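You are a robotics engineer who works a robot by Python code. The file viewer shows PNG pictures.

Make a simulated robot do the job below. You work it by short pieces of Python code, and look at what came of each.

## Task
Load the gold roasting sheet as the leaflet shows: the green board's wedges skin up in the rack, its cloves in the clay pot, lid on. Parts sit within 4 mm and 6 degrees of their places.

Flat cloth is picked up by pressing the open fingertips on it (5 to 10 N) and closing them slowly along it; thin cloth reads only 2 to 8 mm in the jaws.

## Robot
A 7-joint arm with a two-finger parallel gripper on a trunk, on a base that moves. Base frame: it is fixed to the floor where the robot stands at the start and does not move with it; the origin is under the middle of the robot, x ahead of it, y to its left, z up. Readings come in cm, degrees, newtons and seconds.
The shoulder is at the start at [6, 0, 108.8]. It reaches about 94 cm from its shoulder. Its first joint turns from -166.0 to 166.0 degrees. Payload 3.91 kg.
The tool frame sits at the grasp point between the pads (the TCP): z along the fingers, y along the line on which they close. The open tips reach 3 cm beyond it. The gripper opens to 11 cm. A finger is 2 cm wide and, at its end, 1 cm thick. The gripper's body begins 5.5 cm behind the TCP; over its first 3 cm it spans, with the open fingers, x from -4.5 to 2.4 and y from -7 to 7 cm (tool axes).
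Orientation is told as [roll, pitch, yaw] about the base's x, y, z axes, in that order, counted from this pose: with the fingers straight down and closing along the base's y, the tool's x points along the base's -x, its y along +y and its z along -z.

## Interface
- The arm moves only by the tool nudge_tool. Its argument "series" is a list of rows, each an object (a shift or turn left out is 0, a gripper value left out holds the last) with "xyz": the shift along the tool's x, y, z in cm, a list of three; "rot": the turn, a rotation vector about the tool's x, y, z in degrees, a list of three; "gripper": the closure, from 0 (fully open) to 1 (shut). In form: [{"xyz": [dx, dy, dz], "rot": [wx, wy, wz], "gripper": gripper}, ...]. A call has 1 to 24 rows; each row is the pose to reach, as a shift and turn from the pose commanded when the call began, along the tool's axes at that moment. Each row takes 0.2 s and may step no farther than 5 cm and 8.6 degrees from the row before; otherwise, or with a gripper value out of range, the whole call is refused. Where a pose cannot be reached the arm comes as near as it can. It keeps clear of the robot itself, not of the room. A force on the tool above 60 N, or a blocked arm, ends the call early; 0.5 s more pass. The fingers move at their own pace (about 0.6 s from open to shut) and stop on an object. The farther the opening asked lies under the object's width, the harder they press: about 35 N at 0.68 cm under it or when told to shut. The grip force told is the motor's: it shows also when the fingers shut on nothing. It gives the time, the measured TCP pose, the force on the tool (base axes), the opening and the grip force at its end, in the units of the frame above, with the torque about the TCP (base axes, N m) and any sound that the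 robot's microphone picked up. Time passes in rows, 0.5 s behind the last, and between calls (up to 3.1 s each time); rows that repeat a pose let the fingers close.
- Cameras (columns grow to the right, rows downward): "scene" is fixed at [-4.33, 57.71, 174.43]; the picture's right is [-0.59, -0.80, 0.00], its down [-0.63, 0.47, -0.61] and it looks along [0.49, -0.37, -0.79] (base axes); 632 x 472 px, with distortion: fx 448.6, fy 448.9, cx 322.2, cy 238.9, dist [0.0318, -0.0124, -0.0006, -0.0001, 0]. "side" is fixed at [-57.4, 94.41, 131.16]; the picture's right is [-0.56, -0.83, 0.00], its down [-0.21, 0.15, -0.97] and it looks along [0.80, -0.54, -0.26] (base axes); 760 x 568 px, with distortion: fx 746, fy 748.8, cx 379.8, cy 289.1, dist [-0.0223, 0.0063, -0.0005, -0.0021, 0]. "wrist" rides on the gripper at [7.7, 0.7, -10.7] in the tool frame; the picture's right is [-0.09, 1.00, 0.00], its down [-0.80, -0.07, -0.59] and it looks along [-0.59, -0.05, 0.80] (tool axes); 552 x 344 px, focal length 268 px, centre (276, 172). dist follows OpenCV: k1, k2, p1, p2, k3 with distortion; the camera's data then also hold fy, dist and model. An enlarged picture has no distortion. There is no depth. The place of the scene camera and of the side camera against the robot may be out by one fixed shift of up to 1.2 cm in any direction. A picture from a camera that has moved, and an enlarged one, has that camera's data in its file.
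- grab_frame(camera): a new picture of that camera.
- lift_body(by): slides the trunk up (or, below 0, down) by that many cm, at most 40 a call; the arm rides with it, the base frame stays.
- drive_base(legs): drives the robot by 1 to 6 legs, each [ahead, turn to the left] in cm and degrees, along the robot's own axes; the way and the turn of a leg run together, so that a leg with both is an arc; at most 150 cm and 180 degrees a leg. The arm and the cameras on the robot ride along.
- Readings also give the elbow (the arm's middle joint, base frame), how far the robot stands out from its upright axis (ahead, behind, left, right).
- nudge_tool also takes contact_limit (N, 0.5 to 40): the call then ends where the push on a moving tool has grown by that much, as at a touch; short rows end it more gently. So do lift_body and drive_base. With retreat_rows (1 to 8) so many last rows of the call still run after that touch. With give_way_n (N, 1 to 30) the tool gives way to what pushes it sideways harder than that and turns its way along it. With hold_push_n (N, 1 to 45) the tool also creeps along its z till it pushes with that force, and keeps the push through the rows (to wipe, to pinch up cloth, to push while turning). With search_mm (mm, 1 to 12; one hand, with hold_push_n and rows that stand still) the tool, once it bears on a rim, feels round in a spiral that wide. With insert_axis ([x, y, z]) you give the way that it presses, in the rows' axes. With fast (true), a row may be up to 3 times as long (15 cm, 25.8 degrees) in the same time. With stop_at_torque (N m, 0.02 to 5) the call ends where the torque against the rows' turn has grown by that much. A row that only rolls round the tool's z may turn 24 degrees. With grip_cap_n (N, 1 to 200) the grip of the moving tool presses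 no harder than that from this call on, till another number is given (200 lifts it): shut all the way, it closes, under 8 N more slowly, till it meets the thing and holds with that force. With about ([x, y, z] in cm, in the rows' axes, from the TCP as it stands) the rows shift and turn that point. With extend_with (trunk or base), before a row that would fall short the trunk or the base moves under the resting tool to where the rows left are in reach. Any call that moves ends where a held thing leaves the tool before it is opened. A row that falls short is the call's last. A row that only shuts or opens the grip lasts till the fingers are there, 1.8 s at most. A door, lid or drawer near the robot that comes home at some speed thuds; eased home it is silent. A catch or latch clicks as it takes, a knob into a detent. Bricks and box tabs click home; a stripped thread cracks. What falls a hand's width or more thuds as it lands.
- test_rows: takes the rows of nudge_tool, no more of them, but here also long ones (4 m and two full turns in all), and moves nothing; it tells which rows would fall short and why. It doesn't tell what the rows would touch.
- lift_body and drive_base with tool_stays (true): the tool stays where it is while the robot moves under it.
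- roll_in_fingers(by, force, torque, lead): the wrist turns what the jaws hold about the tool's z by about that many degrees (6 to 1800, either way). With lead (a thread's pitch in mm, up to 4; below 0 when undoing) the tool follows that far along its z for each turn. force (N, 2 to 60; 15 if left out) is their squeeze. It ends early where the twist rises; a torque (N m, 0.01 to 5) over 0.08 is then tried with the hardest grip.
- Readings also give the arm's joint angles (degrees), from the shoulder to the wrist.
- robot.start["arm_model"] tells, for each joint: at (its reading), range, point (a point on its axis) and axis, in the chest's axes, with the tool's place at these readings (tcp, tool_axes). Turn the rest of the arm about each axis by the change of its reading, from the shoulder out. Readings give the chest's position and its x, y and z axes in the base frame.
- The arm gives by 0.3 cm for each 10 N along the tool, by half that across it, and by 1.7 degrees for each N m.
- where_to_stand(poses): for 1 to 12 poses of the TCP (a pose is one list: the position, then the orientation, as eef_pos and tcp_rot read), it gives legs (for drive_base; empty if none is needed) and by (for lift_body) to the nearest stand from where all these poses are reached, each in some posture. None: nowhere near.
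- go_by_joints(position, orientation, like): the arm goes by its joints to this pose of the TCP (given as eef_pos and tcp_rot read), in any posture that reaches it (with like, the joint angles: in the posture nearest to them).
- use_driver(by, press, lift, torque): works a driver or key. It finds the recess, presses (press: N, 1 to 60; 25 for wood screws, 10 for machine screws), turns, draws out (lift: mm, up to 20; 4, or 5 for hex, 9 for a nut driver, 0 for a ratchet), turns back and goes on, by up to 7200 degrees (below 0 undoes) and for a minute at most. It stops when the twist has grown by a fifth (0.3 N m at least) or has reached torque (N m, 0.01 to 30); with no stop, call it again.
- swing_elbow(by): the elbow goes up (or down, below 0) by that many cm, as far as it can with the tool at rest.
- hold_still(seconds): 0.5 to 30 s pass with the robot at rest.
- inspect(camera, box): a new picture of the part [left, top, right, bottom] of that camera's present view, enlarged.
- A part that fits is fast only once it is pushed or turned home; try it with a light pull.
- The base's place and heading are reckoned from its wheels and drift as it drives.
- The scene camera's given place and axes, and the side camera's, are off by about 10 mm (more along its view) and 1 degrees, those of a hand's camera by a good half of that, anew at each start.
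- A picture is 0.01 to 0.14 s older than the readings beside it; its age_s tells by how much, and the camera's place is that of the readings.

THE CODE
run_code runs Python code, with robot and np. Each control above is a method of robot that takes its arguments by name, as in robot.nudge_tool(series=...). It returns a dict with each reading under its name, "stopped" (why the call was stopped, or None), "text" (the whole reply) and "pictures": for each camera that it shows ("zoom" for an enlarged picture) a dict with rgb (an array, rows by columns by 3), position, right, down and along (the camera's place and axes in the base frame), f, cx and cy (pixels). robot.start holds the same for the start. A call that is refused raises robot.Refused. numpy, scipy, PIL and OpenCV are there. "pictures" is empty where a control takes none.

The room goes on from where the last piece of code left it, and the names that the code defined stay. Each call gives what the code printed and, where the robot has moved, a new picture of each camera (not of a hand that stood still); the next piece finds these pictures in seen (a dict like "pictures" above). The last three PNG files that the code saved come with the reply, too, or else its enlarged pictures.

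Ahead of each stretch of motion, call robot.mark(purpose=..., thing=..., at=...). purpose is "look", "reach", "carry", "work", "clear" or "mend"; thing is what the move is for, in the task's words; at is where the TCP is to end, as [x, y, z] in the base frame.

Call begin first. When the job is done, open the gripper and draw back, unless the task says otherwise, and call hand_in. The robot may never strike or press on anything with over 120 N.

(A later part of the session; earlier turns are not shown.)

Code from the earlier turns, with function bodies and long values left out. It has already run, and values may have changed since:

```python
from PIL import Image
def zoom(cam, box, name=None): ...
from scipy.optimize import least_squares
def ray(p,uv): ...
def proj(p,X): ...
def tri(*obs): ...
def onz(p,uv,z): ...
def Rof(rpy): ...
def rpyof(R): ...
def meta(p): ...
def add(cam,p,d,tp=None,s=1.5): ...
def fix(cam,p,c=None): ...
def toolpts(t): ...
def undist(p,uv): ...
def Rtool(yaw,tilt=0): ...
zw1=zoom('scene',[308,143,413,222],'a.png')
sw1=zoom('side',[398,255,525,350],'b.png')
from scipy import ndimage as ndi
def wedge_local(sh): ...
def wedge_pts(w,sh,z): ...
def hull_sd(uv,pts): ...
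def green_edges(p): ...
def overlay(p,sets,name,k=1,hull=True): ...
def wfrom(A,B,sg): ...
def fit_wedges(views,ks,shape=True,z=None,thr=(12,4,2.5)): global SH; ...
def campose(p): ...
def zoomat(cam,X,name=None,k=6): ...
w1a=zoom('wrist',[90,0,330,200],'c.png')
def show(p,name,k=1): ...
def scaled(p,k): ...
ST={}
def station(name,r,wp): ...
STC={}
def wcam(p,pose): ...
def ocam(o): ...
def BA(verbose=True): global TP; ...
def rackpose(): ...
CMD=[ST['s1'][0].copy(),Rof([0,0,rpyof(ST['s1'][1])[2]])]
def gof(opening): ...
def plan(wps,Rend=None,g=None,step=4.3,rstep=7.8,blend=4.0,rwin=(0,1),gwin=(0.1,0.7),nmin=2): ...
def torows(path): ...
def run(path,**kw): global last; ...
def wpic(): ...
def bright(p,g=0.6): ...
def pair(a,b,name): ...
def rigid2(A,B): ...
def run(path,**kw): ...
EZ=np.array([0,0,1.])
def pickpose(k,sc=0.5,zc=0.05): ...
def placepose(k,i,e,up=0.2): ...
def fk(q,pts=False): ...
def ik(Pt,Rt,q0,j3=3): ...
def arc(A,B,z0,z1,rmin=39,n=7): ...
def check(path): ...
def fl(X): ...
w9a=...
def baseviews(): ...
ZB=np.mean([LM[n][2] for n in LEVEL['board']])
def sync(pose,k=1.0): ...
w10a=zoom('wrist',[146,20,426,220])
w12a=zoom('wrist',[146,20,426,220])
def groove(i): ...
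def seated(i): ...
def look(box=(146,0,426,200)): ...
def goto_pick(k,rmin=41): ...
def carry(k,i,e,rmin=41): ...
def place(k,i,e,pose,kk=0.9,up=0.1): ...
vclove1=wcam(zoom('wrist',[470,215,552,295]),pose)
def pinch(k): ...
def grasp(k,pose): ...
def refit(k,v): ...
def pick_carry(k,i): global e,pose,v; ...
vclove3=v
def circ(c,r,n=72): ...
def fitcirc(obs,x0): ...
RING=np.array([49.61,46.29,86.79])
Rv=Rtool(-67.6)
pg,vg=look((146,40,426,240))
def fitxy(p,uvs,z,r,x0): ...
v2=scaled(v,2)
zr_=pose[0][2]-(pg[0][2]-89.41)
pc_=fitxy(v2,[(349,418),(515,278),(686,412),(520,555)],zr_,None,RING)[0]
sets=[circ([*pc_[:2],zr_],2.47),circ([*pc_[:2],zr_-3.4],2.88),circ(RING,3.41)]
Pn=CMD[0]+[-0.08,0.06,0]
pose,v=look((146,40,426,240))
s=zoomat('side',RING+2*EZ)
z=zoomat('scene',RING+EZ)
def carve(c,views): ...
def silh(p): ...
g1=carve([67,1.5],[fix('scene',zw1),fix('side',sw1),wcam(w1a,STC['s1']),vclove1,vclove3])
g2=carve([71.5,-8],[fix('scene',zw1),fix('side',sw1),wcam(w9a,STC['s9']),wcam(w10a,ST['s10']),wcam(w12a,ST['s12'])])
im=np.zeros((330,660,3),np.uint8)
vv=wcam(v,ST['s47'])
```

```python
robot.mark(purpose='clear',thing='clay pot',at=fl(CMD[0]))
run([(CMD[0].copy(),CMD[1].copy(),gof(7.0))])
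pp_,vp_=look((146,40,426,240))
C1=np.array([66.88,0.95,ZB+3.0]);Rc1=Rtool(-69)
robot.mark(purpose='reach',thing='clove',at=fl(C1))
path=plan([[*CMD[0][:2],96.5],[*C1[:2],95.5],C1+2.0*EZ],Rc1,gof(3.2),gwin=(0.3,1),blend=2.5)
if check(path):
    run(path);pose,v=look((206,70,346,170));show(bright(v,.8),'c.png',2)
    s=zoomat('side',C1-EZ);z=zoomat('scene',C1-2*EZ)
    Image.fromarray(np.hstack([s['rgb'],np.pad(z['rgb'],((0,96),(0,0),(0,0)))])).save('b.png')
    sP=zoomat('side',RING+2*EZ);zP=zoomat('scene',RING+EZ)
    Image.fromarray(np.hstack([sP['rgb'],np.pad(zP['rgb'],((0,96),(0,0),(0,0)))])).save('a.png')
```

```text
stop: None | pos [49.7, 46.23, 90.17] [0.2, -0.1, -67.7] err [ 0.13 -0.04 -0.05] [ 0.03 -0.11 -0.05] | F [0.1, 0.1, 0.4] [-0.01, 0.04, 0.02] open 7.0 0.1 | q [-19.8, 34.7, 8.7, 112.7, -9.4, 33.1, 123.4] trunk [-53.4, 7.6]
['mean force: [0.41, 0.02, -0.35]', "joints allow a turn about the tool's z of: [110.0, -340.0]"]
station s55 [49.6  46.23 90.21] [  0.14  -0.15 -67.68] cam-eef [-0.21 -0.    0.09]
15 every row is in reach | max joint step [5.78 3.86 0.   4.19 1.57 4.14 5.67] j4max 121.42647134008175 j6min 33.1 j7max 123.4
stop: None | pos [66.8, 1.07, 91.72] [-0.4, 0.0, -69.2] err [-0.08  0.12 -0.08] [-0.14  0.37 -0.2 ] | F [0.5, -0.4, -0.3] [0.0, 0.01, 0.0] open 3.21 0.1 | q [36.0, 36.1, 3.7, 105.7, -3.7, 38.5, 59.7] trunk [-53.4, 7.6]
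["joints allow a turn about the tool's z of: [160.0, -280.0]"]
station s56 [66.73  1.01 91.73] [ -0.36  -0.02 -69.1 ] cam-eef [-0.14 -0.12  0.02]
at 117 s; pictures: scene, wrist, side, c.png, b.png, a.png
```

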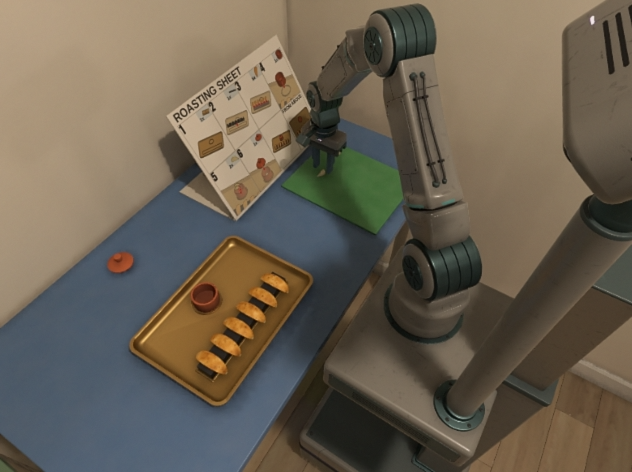

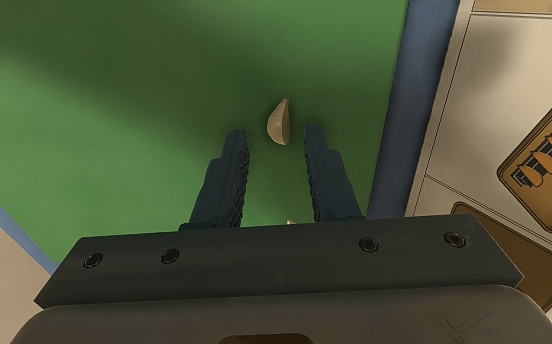

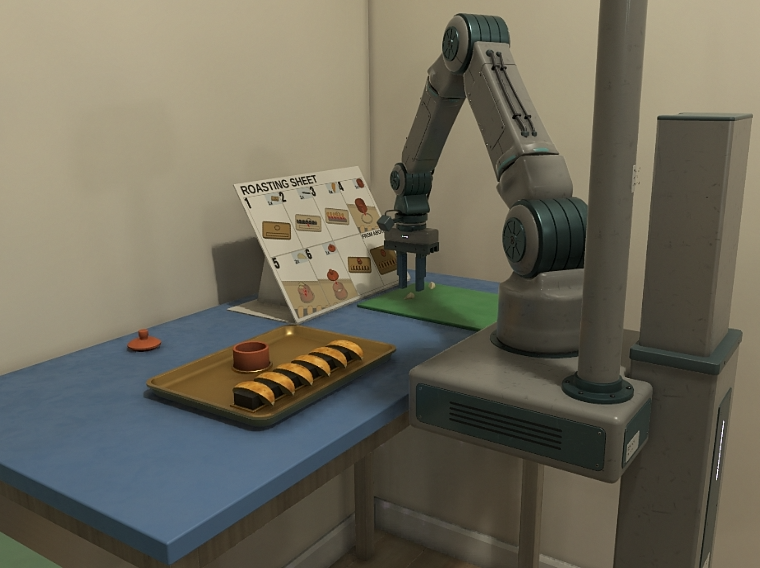

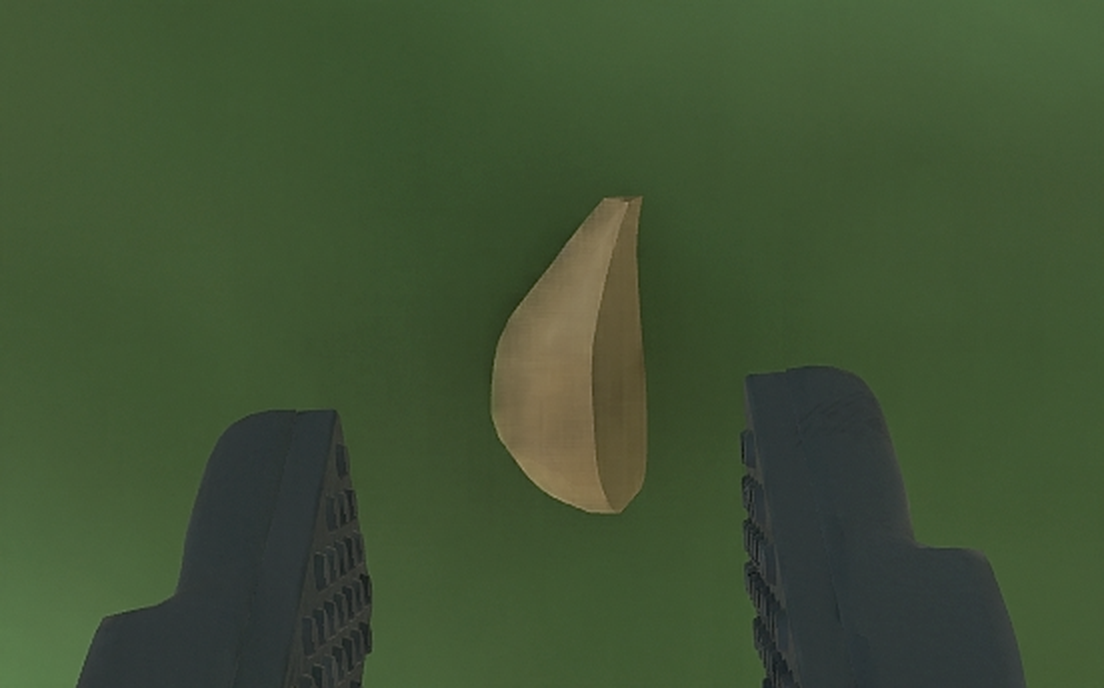

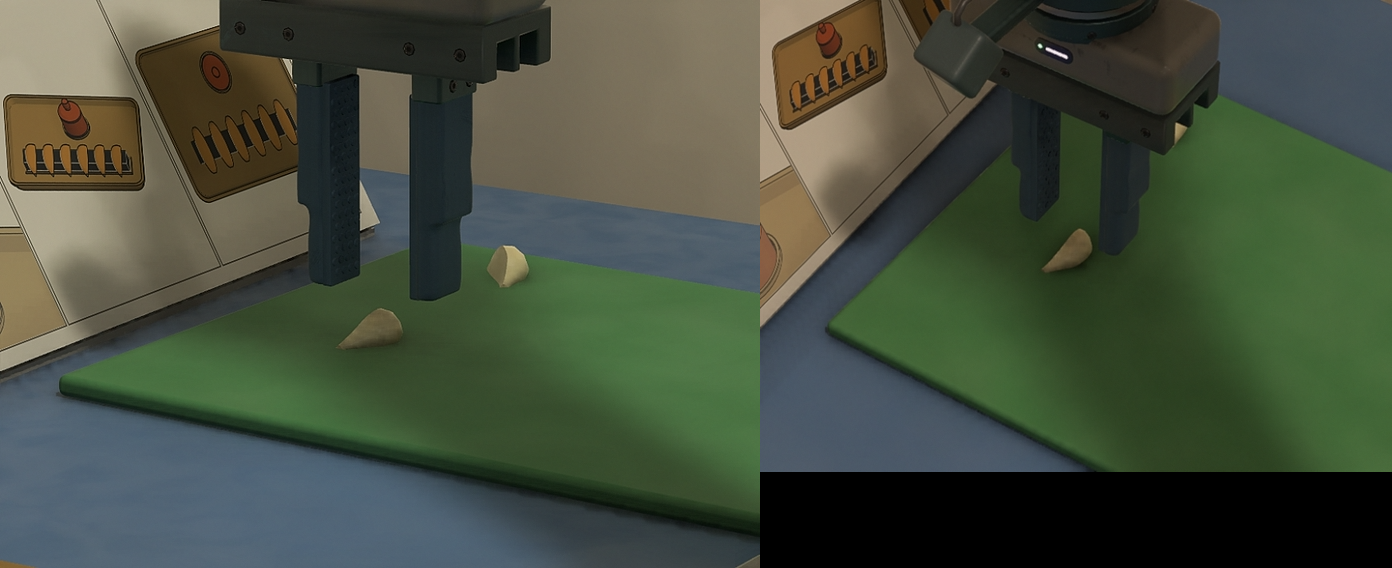

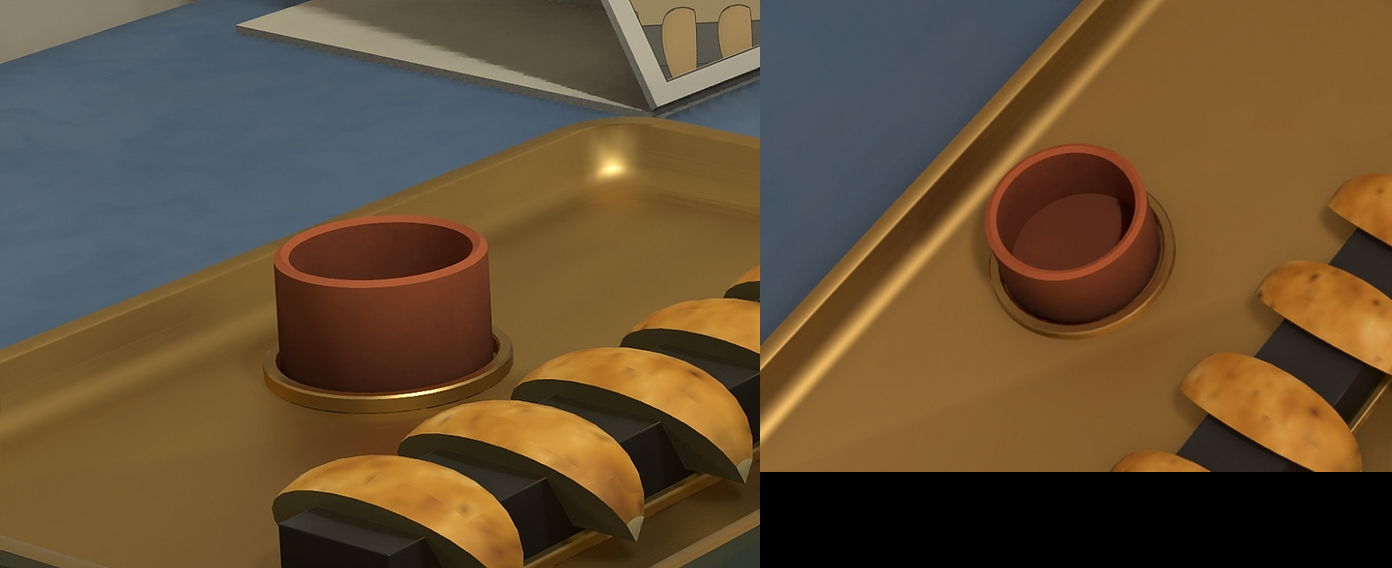

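```python
v2=scaled(v,2)
A_,B_,S_=[onz(v2,uv,ZB) for uv in [(642,197),(646,475),(491,390)]];print(A_,B_,S_)
def clovepose(A_,B_,S_):
    d=(A_-B_)/np.linalg.norm(A_-B_);n=np.array([-d[1],d[0],0]);wd=(S_-B_)@n
    C=B_+d*((S_-B_)@d+0.15)+n*wd/2;yaw=np.degrees(np.arctan2(d[1],d[0]))-180;print('width',wd,'fat at',(S_-B_)@d,C,yaw)
    return np.array([*C[:2],ZB+3.0]),Rtool(yaw)
C1,Rc1=clovepose(A_,B_,S_)
print('pot',fitcirc([(fix('side',sP),[(288,259),(400,222),(474,244),(362,280)]),(fix('scene',zP),[(996-760,219),(1075-760,153),(1135-760,203),(1056-760,271)])],[49.6,46.3,89.8,2.47]))
def pinch_clove(C,Rc):
    sync(pose,0.5)
    robot.mark(purpose='reach',thing='clove',at=fl(C))
    r=run([(C+dz*EZ,Rc,gof(2.4)) for dz in (1.5,1.0,0.55,0.25,0.1,0.0,-0.1,-0.2,-0.3)],contact_limit=2.5)
    p,v0=look((206,70,346,170))
    if abs(p[0][2]-C[2])>0.2: print('unexpected height');show(v0,'c.png',2);return
    if r['stopped']: CMD[0][2]=p[0][2]-0.03
    dz=max(0,r['wrist_force'][2]-0.8)*0.04
    r=run([(CMD[0]+dz*EZ,CMD[1].copy(),1.0)],grip_cap_n=8)
    p,v1=look((206,70,346,170))
    if not 0.9<r['opening']<1.7: print('unexpected opening');show(v1,'c.png',2);return
    robot.mark(purpose='carry',thing='clove',at=[49.6,46.3,90.6])
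    r=run([(CMD[0]+dz*EZ,CMD[1].copy(),None) for dz in (0.3,0.9,1.7,2.2)])
    p,v2_=look((206,70,346,170));pair(bright(v1,.8),bright(v2_,.8),'c.png');zoomat('side',C,'b.png')
pinch_clove(C1,Rc1)
```

```text
[66.97  2.97 86.8 ] [67.84  0.33 86.8 ] [66.17  0.79 86.8 ]
width 1.4380928076879258 fat at 0.9657420976629466 [66.81  1.16 86.8 ] -71.79554219391659
pot (array([49.67, 46.29, 89.83,  2.47]), np.float64(0.04689268707429504))
stop: stopped in row 8: the force on the tool changed by as much as was asked; the commanded pose now lies on the row's line, as far along as the tool got | pos [67.03, 1.08, 89.8] [-0.1, 0.0, -71.8] err [ 0.22 -0.08  0.3 ] [-0.03  0.09 -0.  ] | F [-0.4, 0.7, 0.6] [-0.01, -0.02, -0.01] open 2.4 0.1 | q [35.2, 38.3, 2.8, 105.9, -2.8, 36.0, 61.9] trunk [-53.4, 7.6]
["joints allow a turn about the tool's z of: [160.0, -280.0]", "stopped in row 8: the force on the tool changed by as much as was asked; the commanded pose now lies on the row's line, as far along as the tool got"]
station s57 [66.93  1.   89.77] [ -0.06   0.03 -71.75] cam-eef [-0.21 -0.16 -0.07]
stop: None | pos [67.0, 1.03, 89.8] [0.0, 0.0, -71.8] err [ 0.19 -0.13  0.06] [ 0.  0. -0.] | F [-0.6, -0.2, 1.8] [0.03, -0.01, 0.03] open 1.4 5.7 | q [35.3, 38.2, 2.8, 106.0, -2.8, 36.0, 61.7] trunk [-53.4, 7.6]
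['mean force: [0.08, 0.17, 0.18]', "joints allow a turn about the tool's z of: [160.0, -280.0]"]
station s58 [66.86  1.02 89.72] [  0.03   0.05 -71.78] cam-eef [-0.27 -0.01 -0.16]
stop: None | pos [66.89, 1.07, 91.96] [0.0, 0.0, -71.8] err [ 0.08 -0.09  0.02] [ 0.  0. -0.] | F [-0.3, 0.8, 0.0] [0.02, 0.0, 0.01] open 1.4 6.1 | q [35.3, 35.8, 2.8, 105.7, -2.5, 38.6, 61.5] trunk [-53.4, 7.6]
["joints allow a turn about the tool's z of: [160.0, -280.0]"]
station s59 [66.84  1.07 92.02] [ -0.06  -0.01 -71.8 ] cam-eef [-0.09 -0.01  0.12]
at 121 s; pictures: scene, wrist, side, c.png, b.png
```

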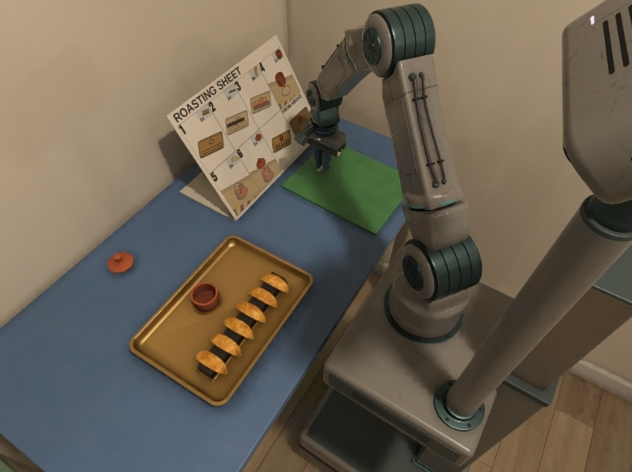

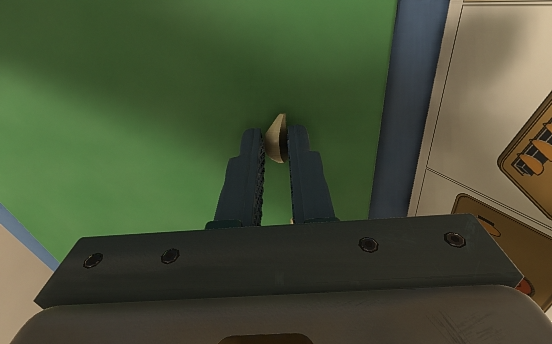

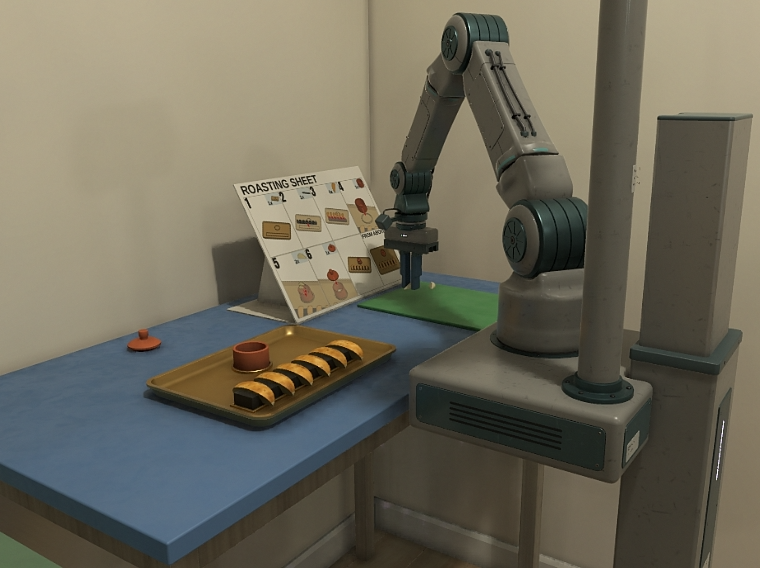

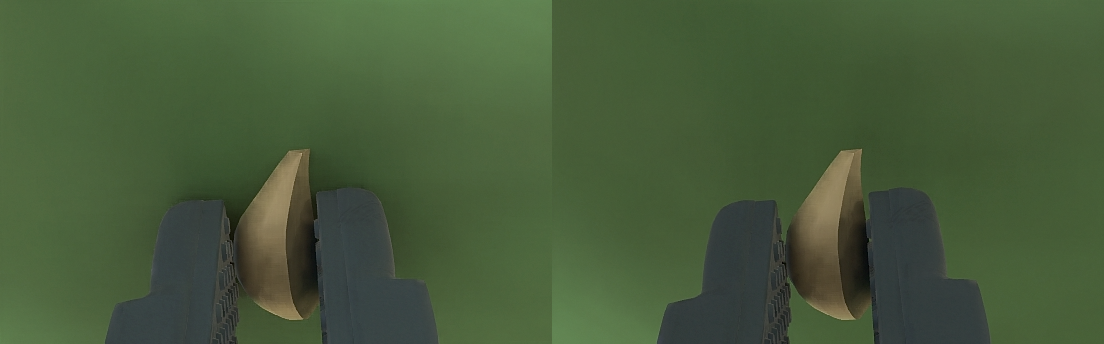

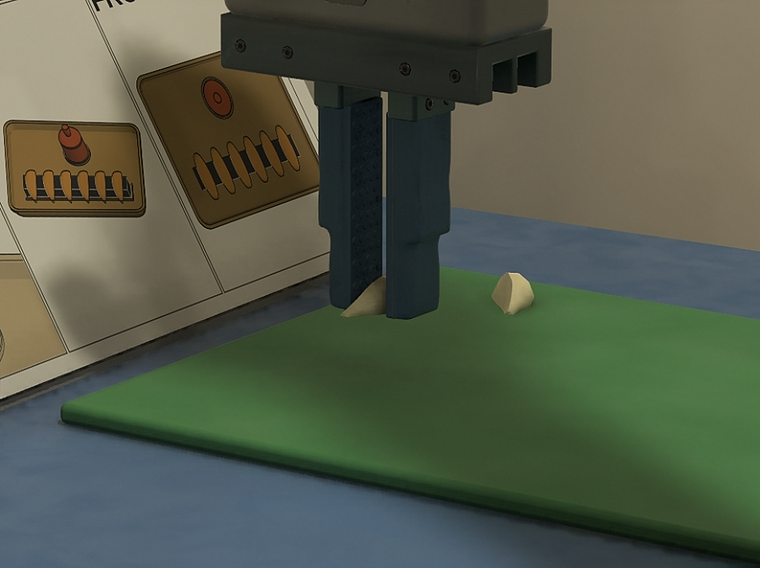

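```python
POT=np.array([49.64,46.28,89.83])
def carry_clove(offy,yaw):
    Rt=Rtool(yaw);T=POT+Rt@np.array([-0.05,offy,0])
    robot.mark(purpose='carry',thing='clove',at=[float(T[0]),float(T[1]),90.9])
    path=plan([[*CMD[0][:2],95.0],[*T[:2],95.8],[*T[:2],93.3]],Rt,step=3.6,blend=1.5,rwin=(0.1,0.85))
    if check(path):
        run(path);pose,v=look((186,50,366,190));overlay(bright(v,.7),[circ(POT,2.47)],'c.png',2);zoomat('side',POT+EZ,'b.png');return T,Rt,pose,v
T,Rt,pose,v=carry_clove(0.15,-71.8)
print(T, pose[1].T@(pose[0]-POT))
```

```text
17 every row is in reach | max joint step [4.67 2.75 0.   3.42 0.23 1.82 4.66] j4max 121.32539175900759 j6min 35.38927296021702 j7max 121.28442811672299
stop: None | pos [49.83, 46.31, 93.44] [0.2, 0.2, -71.7] err [0.03 0.03 0.14] [ 0.25 -0.13  0.1 ] | F [-0.8, -0.4, -0.3] [0.02, -0.02, -0.04] open 1.4 5.2 | q [-21.0, 31.1, 6.8, 112.1, -5.8, 36.9, 124.1] trunk [-53.4, 7.6]
["joints allow a turn about the tool's z of: [110.0, -350.0]"]
station s60 [49.78 46.3  93.43] [  0.16   0.17 -71.7 ] cam-eef [-0.09 -0.01 -0.02]
[49.8  46.28 89.83] [-0.01  0.15 -3.6 ]
at 125 s; pictures: scene, wrist, side, c.png, b.png
```

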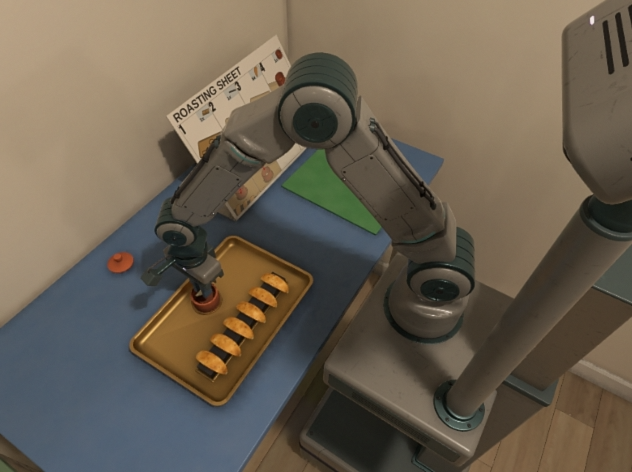

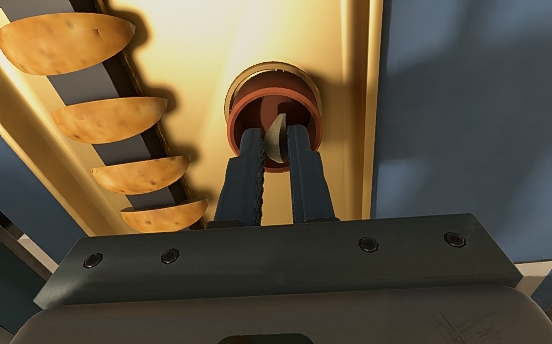

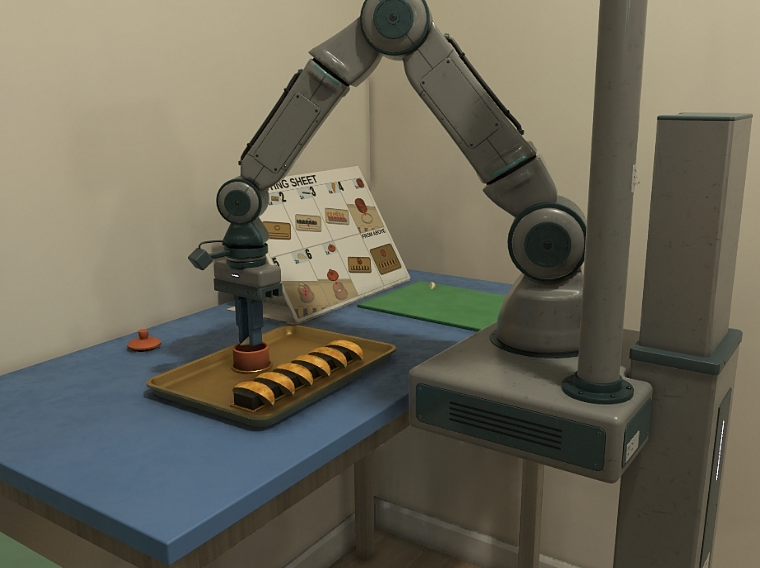

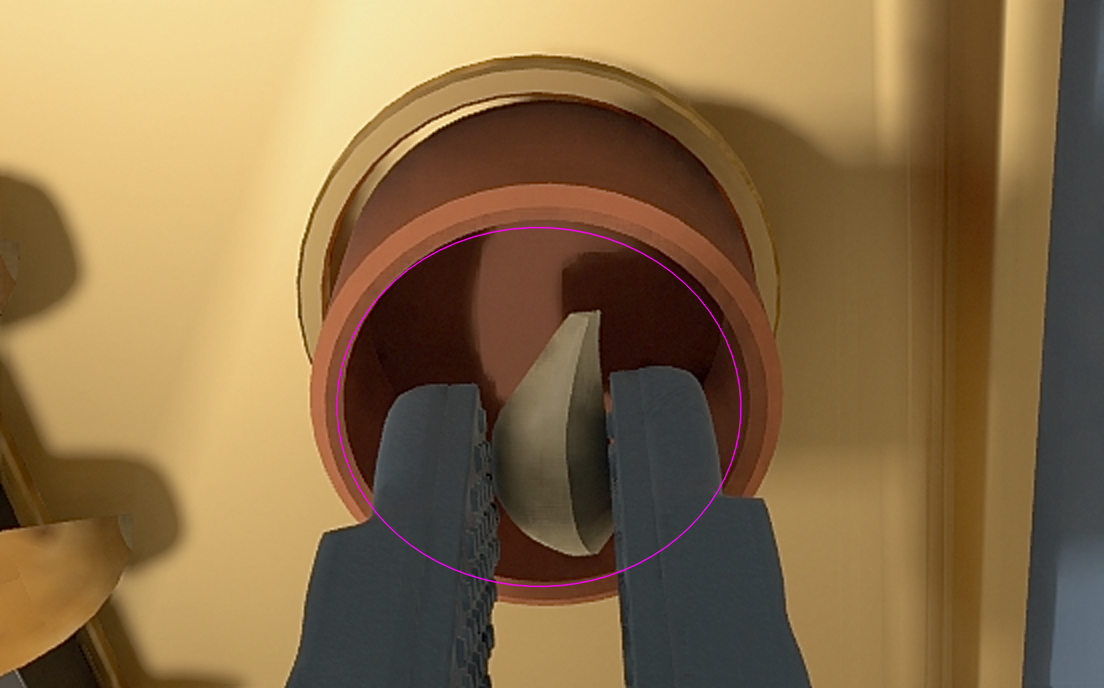

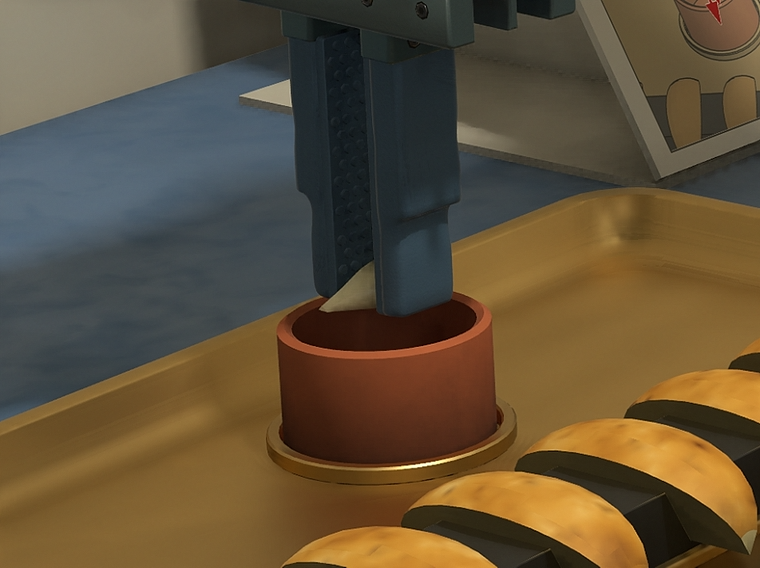

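```python
pc_=fitxy(scaled(v,2),[(345,405),(545,220),(749,398),(547,581)],89.83,None,POT)[0];print(pc_)
POT=np.array([*(POT[:2]*0.3+pc_[:2]*0.7),89.83])
Pn=CMD[0]+Rt@np.array([0.04,0.08,0])
r=run([(np.array([*Pn[:2],z]),Rt,None) for z in (92.8,92.3,91.8,91.3,90.95,90.75)],contact_limit=3)
pose,v=look((186,50,366,190));d=pose[1].T@(pose[0]-POT);print(d)
if not r['stopped'] and np.hypot(abs(d[0])+1,abs(d[1])+1.92)<2.5:
    robot.mark(purpose='clear',thing='clove',at=fl(CMD[0]))
    run([(CMD[0].copy(),CMD[1].copy(),gof(1.85))])
    pose,vb=look((186,50,366,190));pair(bright(v,.7),bright(vb,.7),'c.png')
else: show(v,'c.png',2)
zoomat('side',POT+EZ,'b.png');
```

```text
[49.72 46.39  2.46]
stop: None | pos [50.05, 46.36, 90.84] [0.2, 0.2, -71.7] err [0.19 0.02 0.09] [ 0.25 -0.13  0.1 ] | F [0.6, 0.5, 0.6] [-0.01, 0.04, 0.01] open 1.4 5.2 | q [-21.5, 34.1, 6.1, 112.3, -6.1, 33.6, 124.3] trunk [-53.4, 7.6]
["joints allow a turn about the tool's z of: [110.0, -350.0]"]
station s61 [49.94 46.34 90.84] [  0.14   0.15 -71.71] cam-eef [-0.21 -0.04  0.01]
[-0.09  0.23 -1.01]
stop: None | pos [50.05, 46.37, 90.8] [0.2, 0.2, -71.7] err [0.19 0.03 0.05] [ 0.25 -0.13  0.1 ] | F [-0.2, 1.2, 0.7] [0.01, -0.04, 0.01] open 1.86 0.0 | q [-21.6, 34.1, 6.1, 112.2, -6.1, 33.6, 124.3] trunk [-53.4, 7.6]
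['mean force: [-0.11, 0.06, -0.19]', "joints allow a turn about the tool's z of: [110.0, -350.0]"]
station s62 [49.94 46.35 90.8 ] [  0.14   0.14 -71.71] cam-eef [-0.21 -0.03 -0.  ]
at 127 s; pictures: scene, wrist, side, c.png, b.png
```

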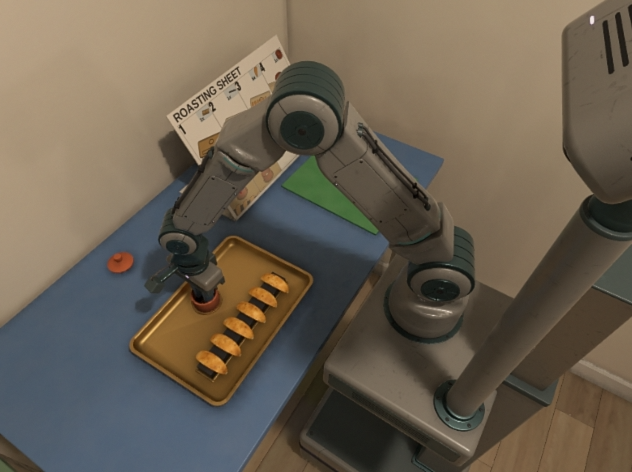

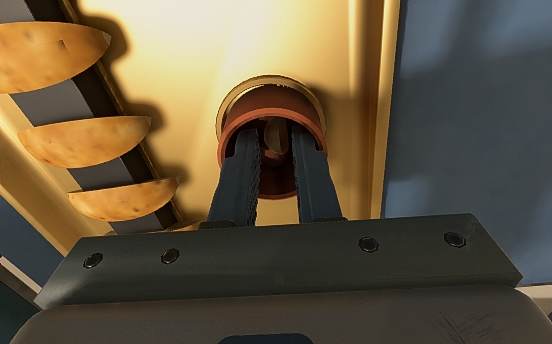

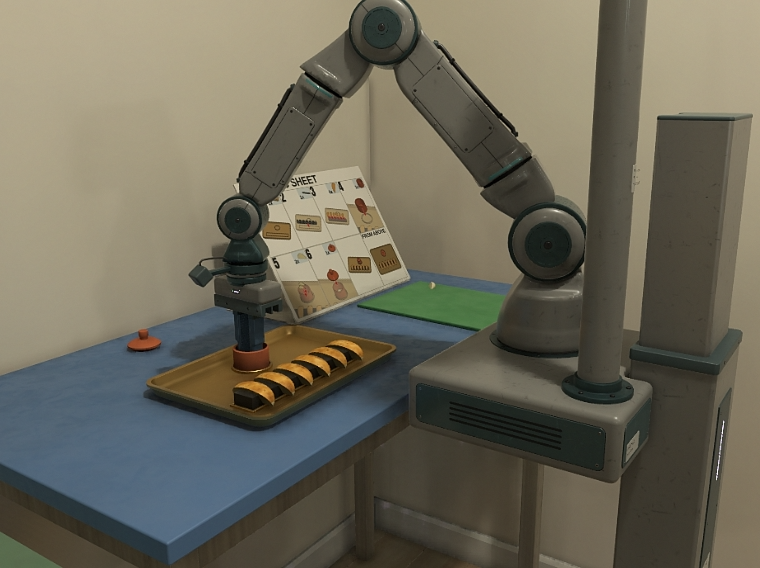

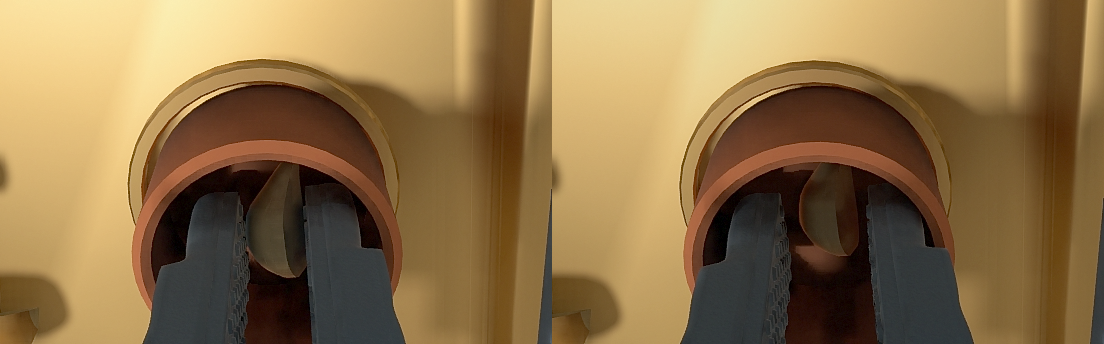

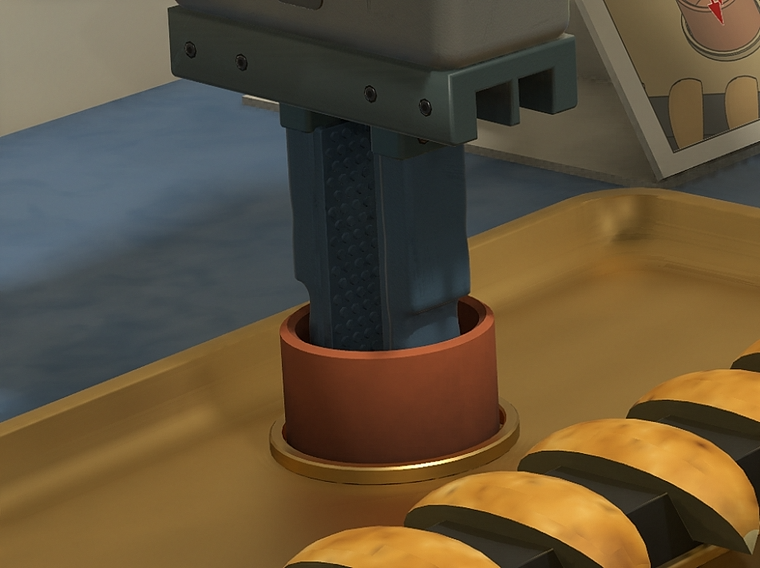

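```python
sync(pose,0.5)
C2,Rc2=clovepose(np.array([70.14,-6.93,ZB]),np.array([72.62,-8.4,ZB]),np.array([71.1,-9.1,ZB]))
robot.mark(purpose='reach',thing='clove',at=fl(C2))
P0=CMD[0].copy();first=[(P0+0.8*EZ,CMD[1].copy(),None)];CMD[0]=P0+0.8*EZ
path=first+plan([[*P0[:2],97],[*C2[:2],95.5],C2+2.0*EZ],Rc2,gof(3.2),gwin=(0.3,1),rwin=(0.12,0.9),blend=2.2);CMD[0]=P0
if check(path):
    run(path);pose,v=look((206,70,346,170));show(bright(v,.8),'c.png',2)
    sP=zoomat('side',RING+2*EZ);zP=zoomat('scene',RING+EZ)
    Image.fromarray(np.hstack([sP['rgb'],np.pad(zP['rgb'],((0,96),(0,0),(0,0)))])).save('a.png')
```

```text
width 1.3772087803383926 fat at 0.9506292523159949 [71.32 -8.43 86.8 ] -30.657000381818506
18 every row is in reach | max joint step [5.82 3.75 0.   6.2  0.94 3.73 9.21] j4max 120.2796493390374 j6min 33.6 j7max 124.3
stop: None | pos [71.39, -8.45, 91.89] [0.2, 0.1, -30.8] err [ 0.07 -0.02  0.09] [ 0.22 -0.02 -0.14] | F [0.2, -0.3, 0.4] [-0.03, 0.02, 0.02] open 3.21 0.1 | q [48.2, 44.2, 9.8, 89.7, -9.3, 47.0, 16.7] trunk [-53.4, 7.6]
["joints allow a turn about the tool's z of: [200.0, -220.0]"]
station s63 [71.32 -8.46 91.82] [  0.14   0.03 -30.74] cam-eef [-0.14 -0.01 -0.14]
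at 131 s; pictures: scene, wrist, side, c.png, a.png
```

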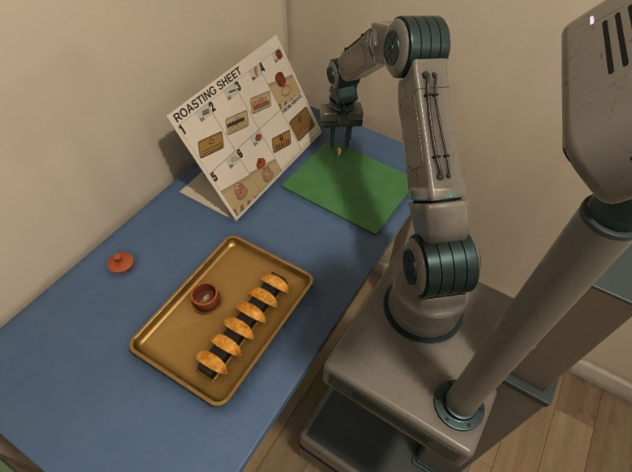

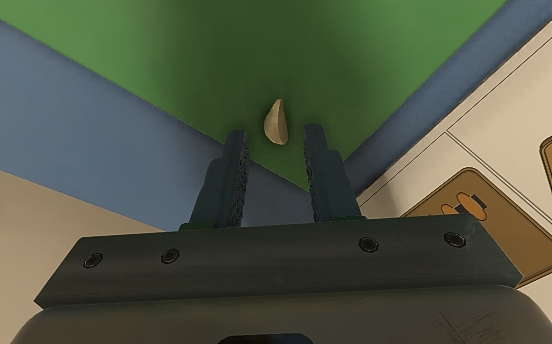

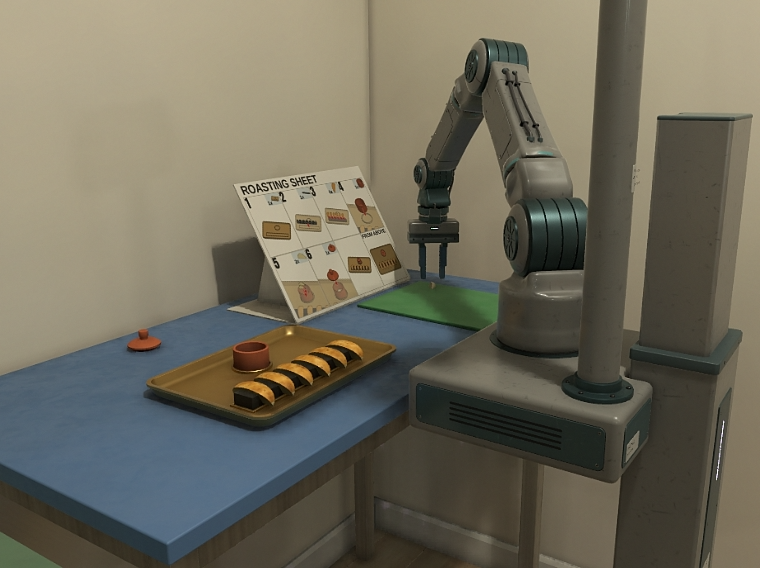

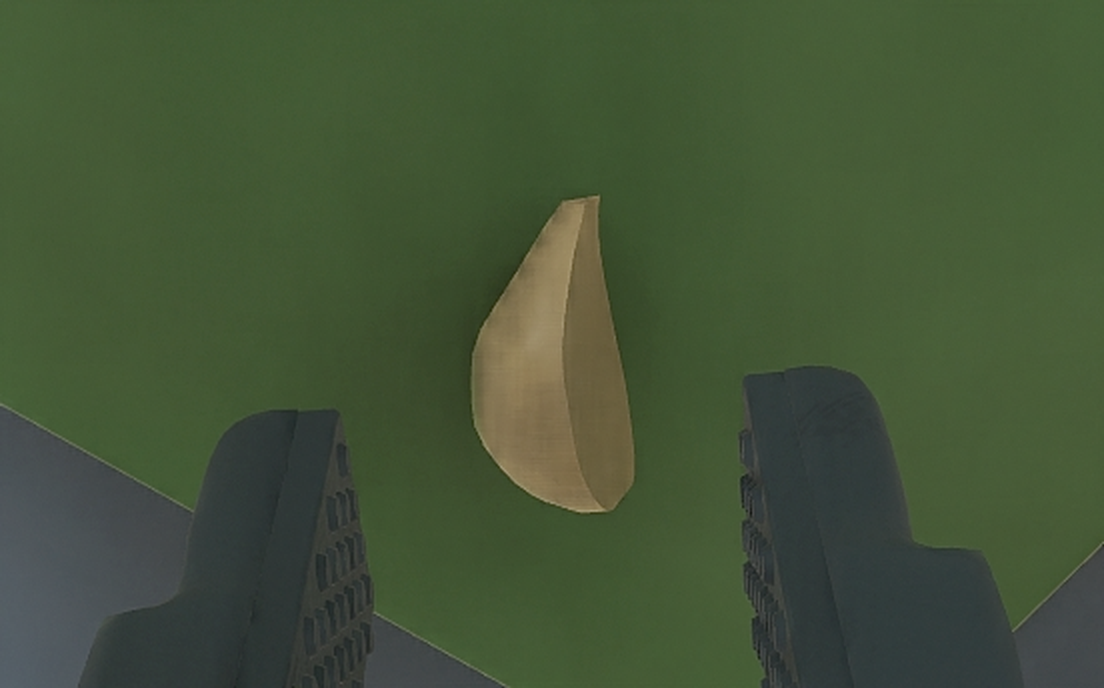

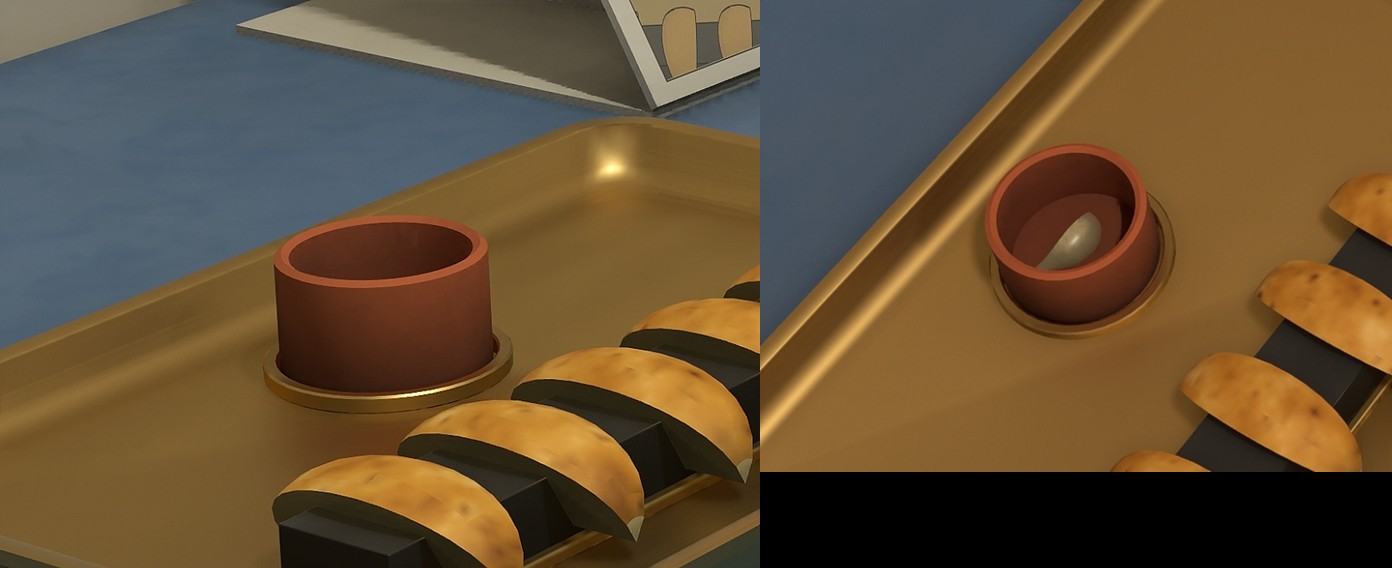

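```python
v2=scaled(v,2)
C2,Rc2=clovepose(*[onz(v2,uv,ZB) for uv in [(598,196),(635,470),(472,400)]])
pinch_clove(C2,Rc2)
import shutil;shutil.copy('c.png','a.png')
if not last['stopped'] and 1.2<last['opening']<1.6 and last['eef_pos'][2]>91.5:
    T,Rt,pose,v=carry_clove(-0.2,-71.8);print(T,pose[1].T@(pose[0]-POT))
```

```text
width 1.4356037189260844 fat at 0.9715479339675956 [71.24 -8.46 86.8 ] -27.62155366871363
stop: stopped in row 9: the force on the tool changed by as much as was asked; the commanded pose now lies on the row's line, as far along as the tool got | pos [71.38, -8.55, 89.8] [-0.1, 0.0, -27.7] err [ 0.14 -0.09  0.3 ] [-0.09  0.05 -0.08] | F [-0.6, 0.7, 1.4] [-0.03, 0.03, 0.0] open 2.3 0.0 | q [48.5, 46.2, 10.0, 90.0, -10.2, 44.7, 14.3] trunk [-53.4, 7.6]
["joints allow a turn about the tool's z of: [200.0, -220.0]", "stopped in row 9: the force on the tool changed by as much as was asked; the commanded pose now lies on the row's line, as far along as the tool got"]
station s64 [71.3  -8.53 89.75] [ -0.03  -0.03 -27.67] cam-eef [-0.17  0.04 -0.1 ]
stop: None | pos [71.26, -8.48, 89.86] [-0.1, 0.1, -27.7] err [ 0.02 -0.02  0.12] [-0.04  0.13 -0.08] | F [0.5, -0.3, 0.0] [0.03, 0.01, -0.01] open 1.36 8.4 | q [48.4, 46.1, 9.9, 90.0, -10.2, 44.7, 14.4] trunk [-53.4, 7.6]
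["joints allow a turn about the tool's z of: [200.0, -220.0]"]
station s65 [71.26 -8.49 89.85] [ -0.05   0.06 -27.72] cam-eef [ 0.   -0.02 -0.02]
stop: None | pos [71.06, -8.54, 92.06] [-0.1, 0.0, -27.7] err [-0.18 -0.08  0.12] [-0.09  0.05 -0.08] | F [-0.2, -0.4, -0.3] [-0.02, 0.04, -0.03] open 1.36 8.2 | q [48.6, 43.8, 10.2, 90.1, -9.6, 47.0, 13.9] trunk [-53.4, 7.6]
["joints allow a turn about the tool's z of: [200.0, -220.0]"]
station s66 [71.07 -8.57 92.03] [ -0.07   0.01 -27.69] cam-eef [ 0.02 -0.07 -0.05]
20 every row is in reach | max joint step [4.69 2.98 0.   5.1  0.72 2.35 7.86] j4max 121.13721229086009 j6min 35.80411706284454 j7max 126.98544399427153
stop: None | pos [49.43, 46.3, 93.28] [0.3, 0.0, -71.8] err [-0.09  0.05 -0.02] [ 0.09 -0.28  0.  ] | F [-0.4, -0.5, 0.3] [-0.02, 0.01, -0.02] open 1.12 11.4 | q [-23.3, 30.9, 4.3, 112.4, -3.8, 36.6, 122.7] trunk [-53.4, 7.6]
["joints allow a turn about the tool's z of: [110.0, -350.0]"]
station s67 [49.47 46.26 93.25] [  0.29   0.01 -71.75] cam-eef [ 0.07 -0.08 -0.06]
[49.52 46.25 89.83] [-0.02 -0.23 -3.42]
at 140 s; pictures: scene, wrist, side, a.png, c.png, b.png
```

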